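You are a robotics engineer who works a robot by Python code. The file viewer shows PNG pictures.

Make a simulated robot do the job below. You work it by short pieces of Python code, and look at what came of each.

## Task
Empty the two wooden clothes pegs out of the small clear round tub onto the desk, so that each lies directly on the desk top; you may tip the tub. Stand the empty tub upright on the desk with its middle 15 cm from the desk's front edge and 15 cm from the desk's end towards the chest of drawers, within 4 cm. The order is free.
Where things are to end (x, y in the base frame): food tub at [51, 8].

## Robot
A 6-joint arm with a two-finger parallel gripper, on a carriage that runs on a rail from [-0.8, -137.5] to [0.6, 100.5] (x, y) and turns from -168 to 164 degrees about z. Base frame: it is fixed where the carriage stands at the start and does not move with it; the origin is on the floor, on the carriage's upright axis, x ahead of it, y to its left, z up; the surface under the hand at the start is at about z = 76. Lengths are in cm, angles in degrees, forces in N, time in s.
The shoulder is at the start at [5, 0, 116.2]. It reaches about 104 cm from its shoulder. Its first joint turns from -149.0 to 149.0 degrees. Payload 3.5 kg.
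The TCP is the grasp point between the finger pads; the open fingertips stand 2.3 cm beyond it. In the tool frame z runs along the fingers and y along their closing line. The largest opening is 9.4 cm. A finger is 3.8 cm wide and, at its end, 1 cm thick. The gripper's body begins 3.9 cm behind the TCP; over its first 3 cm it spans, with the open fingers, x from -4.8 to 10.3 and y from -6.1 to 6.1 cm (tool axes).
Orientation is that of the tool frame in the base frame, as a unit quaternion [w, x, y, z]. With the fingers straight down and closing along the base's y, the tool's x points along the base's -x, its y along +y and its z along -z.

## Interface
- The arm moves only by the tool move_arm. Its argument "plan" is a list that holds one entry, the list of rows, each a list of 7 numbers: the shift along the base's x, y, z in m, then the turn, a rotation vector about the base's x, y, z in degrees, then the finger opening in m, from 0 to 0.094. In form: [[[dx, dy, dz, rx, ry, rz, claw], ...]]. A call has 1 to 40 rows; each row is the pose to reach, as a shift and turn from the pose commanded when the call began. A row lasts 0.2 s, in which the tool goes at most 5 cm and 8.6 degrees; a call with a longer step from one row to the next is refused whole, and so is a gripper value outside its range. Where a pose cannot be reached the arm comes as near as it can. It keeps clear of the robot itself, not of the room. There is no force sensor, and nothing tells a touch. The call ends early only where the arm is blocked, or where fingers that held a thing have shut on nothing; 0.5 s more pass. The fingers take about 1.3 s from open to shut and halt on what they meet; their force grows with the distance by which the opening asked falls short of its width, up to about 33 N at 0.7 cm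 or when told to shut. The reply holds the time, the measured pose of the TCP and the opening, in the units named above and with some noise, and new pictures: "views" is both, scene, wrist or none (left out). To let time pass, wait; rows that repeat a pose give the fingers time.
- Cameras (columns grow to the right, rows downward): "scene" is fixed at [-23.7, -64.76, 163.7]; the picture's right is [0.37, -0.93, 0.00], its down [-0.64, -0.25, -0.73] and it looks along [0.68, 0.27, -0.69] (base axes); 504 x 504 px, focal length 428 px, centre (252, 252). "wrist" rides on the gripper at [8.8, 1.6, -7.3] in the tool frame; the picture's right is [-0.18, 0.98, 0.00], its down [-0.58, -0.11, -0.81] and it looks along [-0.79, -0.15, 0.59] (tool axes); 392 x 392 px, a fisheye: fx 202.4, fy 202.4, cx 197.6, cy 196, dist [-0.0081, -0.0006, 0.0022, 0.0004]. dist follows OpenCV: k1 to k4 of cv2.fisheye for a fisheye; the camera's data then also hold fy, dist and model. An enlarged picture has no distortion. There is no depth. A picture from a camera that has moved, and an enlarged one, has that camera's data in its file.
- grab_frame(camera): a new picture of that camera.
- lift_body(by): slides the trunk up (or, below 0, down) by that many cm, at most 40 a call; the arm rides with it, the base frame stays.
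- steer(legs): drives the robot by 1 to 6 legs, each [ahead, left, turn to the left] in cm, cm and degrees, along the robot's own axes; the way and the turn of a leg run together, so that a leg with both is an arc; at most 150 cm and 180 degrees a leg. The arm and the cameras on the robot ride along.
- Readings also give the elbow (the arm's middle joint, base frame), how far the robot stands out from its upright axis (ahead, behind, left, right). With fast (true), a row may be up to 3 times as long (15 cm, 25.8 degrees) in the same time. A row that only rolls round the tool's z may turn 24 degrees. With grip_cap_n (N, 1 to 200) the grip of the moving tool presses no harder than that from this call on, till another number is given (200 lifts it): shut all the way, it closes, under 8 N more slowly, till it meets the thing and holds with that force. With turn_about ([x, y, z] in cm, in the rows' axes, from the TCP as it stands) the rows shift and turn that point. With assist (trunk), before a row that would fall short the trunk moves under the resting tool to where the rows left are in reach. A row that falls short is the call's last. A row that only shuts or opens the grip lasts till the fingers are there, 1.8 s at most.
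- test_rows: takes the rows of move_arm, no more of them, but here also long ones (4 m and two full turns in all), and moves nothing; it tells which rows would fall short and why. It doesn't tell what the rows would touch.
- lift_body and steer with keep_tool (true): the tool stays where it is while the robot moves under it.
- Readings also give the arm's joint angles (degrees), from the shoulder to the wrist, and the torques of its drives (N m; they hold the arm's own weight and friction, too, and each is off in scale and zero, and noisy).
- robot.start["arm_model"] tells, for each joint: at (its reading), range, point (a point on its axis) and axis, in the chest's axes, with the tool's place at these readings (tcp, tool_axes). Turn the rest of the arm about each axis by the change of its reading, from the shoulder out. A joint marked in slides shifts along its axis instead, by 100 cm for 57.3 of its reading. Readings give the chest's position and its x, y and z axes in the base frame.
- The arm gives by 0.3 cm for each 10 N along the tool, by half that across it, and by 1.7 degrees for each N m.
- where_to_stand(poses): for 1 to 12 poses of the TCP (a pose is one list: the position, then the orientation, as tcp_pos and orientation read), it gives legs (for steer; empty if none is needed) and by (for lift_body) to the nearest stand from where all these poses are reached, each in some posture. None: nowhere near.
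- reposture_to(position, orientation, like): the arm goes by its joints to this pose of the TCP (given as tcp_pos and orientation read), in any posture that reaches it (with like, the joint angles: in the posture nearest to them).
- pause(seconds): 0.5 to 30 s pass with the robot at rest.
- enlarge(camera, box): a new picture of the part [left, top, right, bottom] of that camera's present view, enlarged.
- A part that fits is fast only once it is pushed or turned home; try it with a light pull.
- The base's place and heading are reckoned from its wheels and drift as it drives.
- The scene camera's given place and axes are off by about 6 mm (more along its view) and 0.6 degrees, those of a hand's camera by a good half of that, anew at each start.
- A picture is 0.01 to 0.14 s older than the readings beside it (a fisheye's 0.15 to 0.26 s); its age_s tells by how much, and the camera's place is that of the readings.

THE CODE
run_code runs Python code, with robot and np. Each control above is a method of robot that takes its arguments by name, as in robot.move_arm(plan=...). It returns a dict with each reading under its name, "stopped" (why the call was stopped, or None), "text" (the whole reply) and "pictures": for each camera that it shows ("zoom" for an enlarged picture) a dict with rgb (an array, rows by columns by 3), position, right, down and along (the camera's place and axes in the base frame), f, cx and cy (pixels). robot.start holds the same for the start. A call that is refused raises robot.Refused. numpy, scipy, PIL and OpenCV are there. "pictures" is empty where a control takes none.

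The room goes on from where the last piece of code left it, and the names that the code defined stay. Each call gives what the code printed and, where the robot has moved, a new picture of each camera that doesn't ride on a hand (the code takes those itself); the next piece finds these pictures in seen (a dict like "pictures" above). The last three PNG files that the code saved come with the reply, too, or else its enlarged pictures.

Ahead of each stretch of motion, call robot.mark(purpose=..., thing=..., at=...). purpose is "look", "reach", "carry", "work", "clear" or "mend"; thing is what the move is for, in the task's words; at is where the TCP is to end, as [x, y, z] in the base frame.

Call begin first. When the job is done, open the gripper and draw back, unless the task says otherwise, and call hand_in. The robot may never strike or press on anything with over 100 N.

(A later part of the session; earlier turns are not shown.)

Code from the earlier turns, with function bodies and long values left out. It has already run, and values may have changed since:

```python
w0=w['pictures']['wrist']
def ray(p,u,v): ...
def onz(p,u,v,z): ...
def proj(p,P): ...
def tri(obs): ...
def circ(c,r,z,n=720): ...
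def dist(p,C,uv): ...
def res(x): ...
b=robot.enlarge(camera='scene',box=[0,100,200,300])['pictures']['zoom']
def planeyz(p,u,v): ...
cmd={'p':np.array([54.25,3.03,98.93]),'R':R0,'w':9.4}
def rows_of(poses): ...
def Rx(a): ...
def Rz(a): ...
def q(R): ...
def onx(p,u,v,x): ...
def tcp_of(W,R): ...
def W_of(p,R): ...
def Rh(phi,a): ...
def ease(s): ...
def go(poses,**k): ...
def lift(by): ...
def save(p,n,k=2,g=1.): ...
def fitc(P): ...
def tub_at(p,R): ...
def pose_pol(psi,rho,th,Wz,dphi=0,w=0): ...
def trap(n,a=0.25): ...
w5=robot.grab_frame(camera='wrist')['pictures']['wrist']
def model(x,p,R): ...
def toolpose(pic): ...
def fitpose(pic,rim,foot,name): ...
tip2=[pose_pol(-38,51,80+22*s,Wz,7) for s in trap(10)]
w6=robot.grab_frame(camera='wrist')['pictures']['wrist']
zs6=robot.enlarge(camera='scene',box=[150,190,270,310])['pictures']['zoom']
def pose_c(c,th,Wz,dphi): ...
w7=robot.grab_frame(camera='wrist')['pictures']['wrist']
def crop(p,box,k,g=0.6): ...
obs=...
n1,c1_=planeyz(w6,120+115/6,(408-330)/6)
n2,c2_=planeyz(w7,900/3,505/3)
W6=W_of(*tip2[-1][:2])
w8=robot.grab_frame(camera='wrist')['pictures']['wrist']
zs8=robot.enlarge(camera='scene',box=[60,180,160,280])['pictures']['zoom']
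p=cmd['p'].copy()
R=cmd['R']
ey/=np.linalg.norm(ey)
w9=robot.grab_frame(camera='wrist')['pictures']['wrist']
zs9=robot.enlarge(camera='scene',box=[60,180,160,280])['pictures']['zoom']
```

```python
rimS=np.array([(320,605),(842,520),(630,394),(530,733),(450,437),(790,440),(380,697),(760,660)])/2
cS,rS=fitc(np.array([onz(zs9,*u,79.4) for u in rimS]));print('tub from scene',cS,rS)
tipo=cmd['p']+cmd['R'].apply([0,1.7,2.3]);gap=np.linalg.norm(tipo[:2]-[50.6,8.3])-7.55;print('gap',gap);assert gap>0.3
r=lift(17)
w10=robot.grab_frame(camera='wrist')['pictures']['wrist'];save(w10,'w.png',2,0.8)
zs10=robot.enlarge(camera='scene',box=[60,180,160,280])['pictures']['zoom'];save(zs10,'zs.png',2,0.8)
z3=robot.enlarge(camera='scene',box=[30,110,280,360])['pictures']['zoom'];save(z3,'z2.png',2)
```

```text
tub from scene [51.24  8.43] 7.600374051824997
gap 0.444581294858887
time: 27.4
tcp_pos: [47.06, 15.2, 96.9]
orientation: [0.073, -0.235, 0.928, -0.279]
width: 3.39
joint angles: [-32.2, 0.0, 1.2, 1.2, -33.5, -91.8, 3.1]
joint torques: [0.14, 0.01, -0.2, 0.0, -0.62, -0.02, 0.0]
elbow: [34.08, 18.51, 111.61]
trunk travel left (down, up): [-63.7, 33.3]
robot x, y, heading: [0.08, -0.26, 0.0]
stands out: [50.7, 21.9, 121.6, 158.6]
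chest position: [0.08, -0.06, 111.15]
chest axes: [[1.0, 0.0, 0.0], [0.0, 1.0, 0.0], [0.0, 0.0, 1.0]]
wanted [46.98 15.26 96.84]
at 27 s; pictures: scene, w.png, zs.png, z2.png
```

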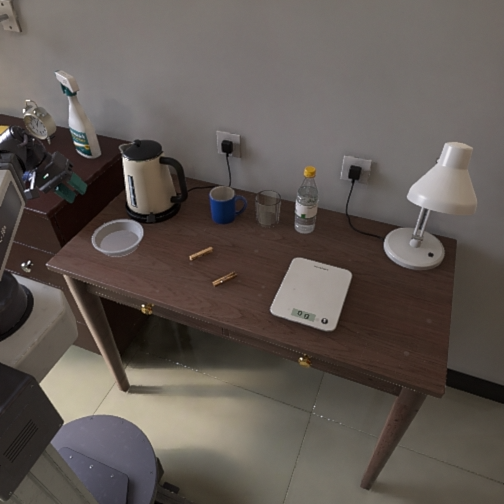

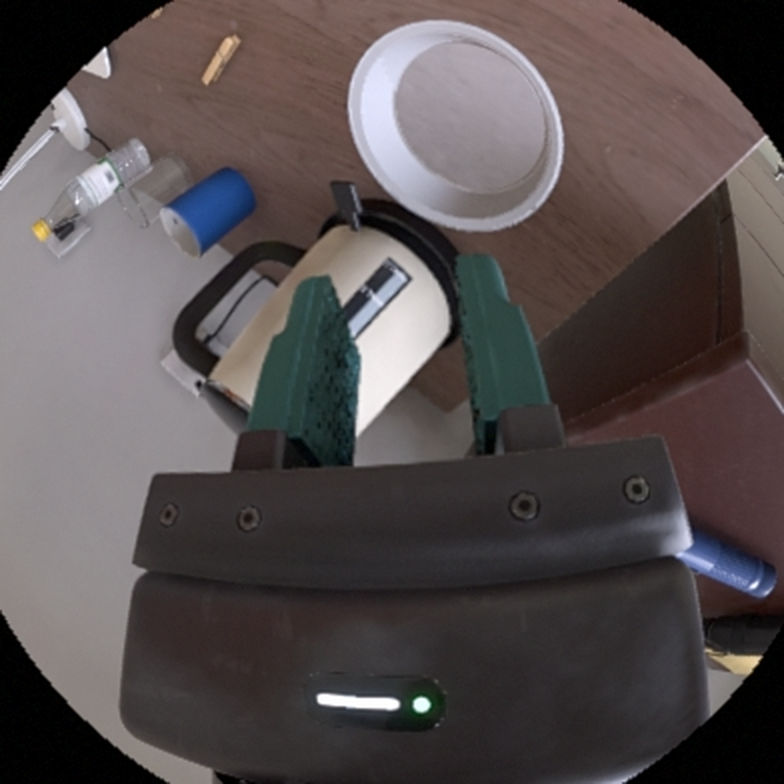

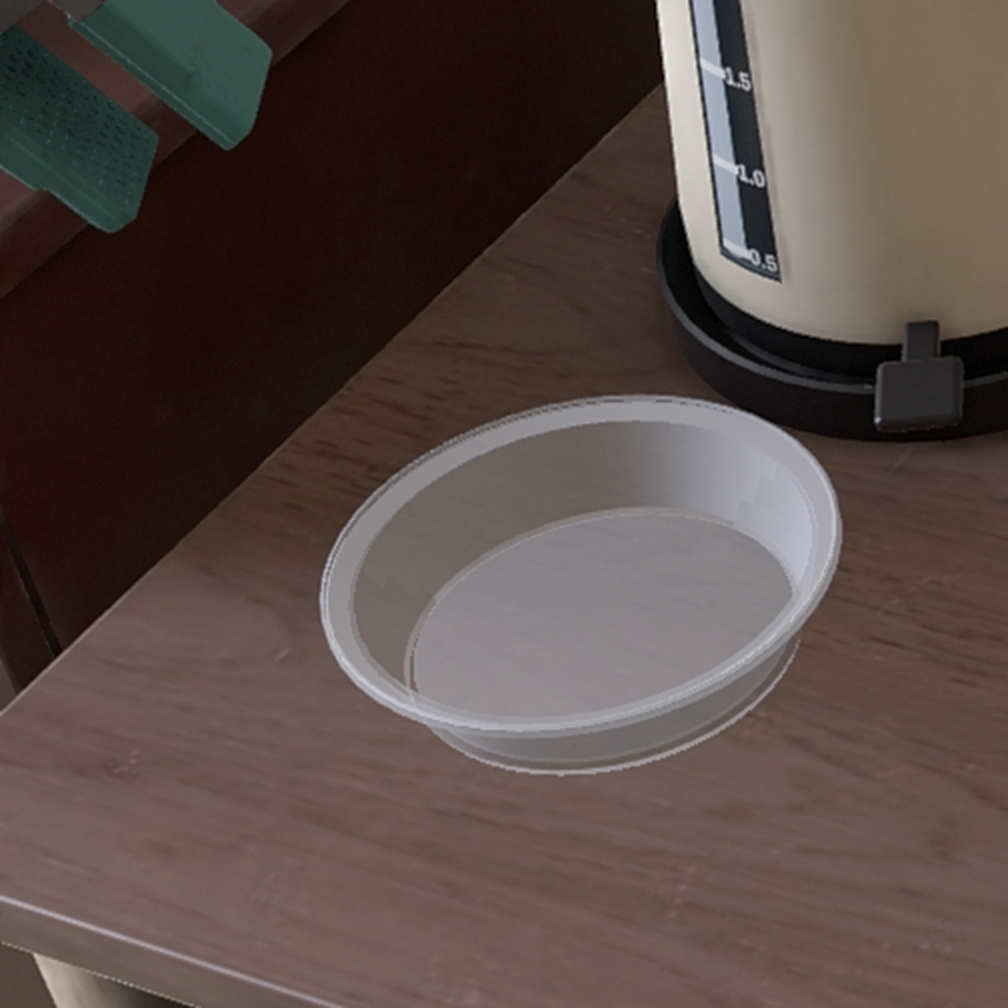

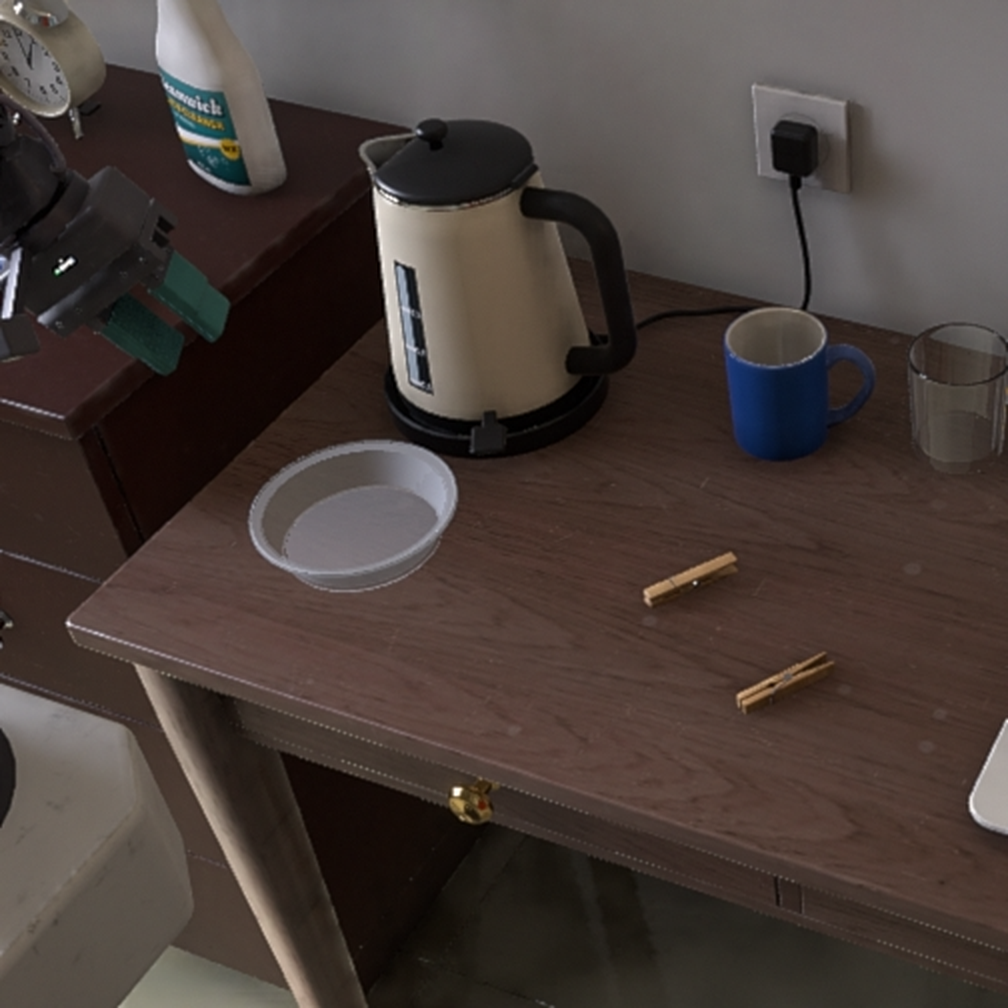

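Request:
hand_in()

```text
Handed in.
```

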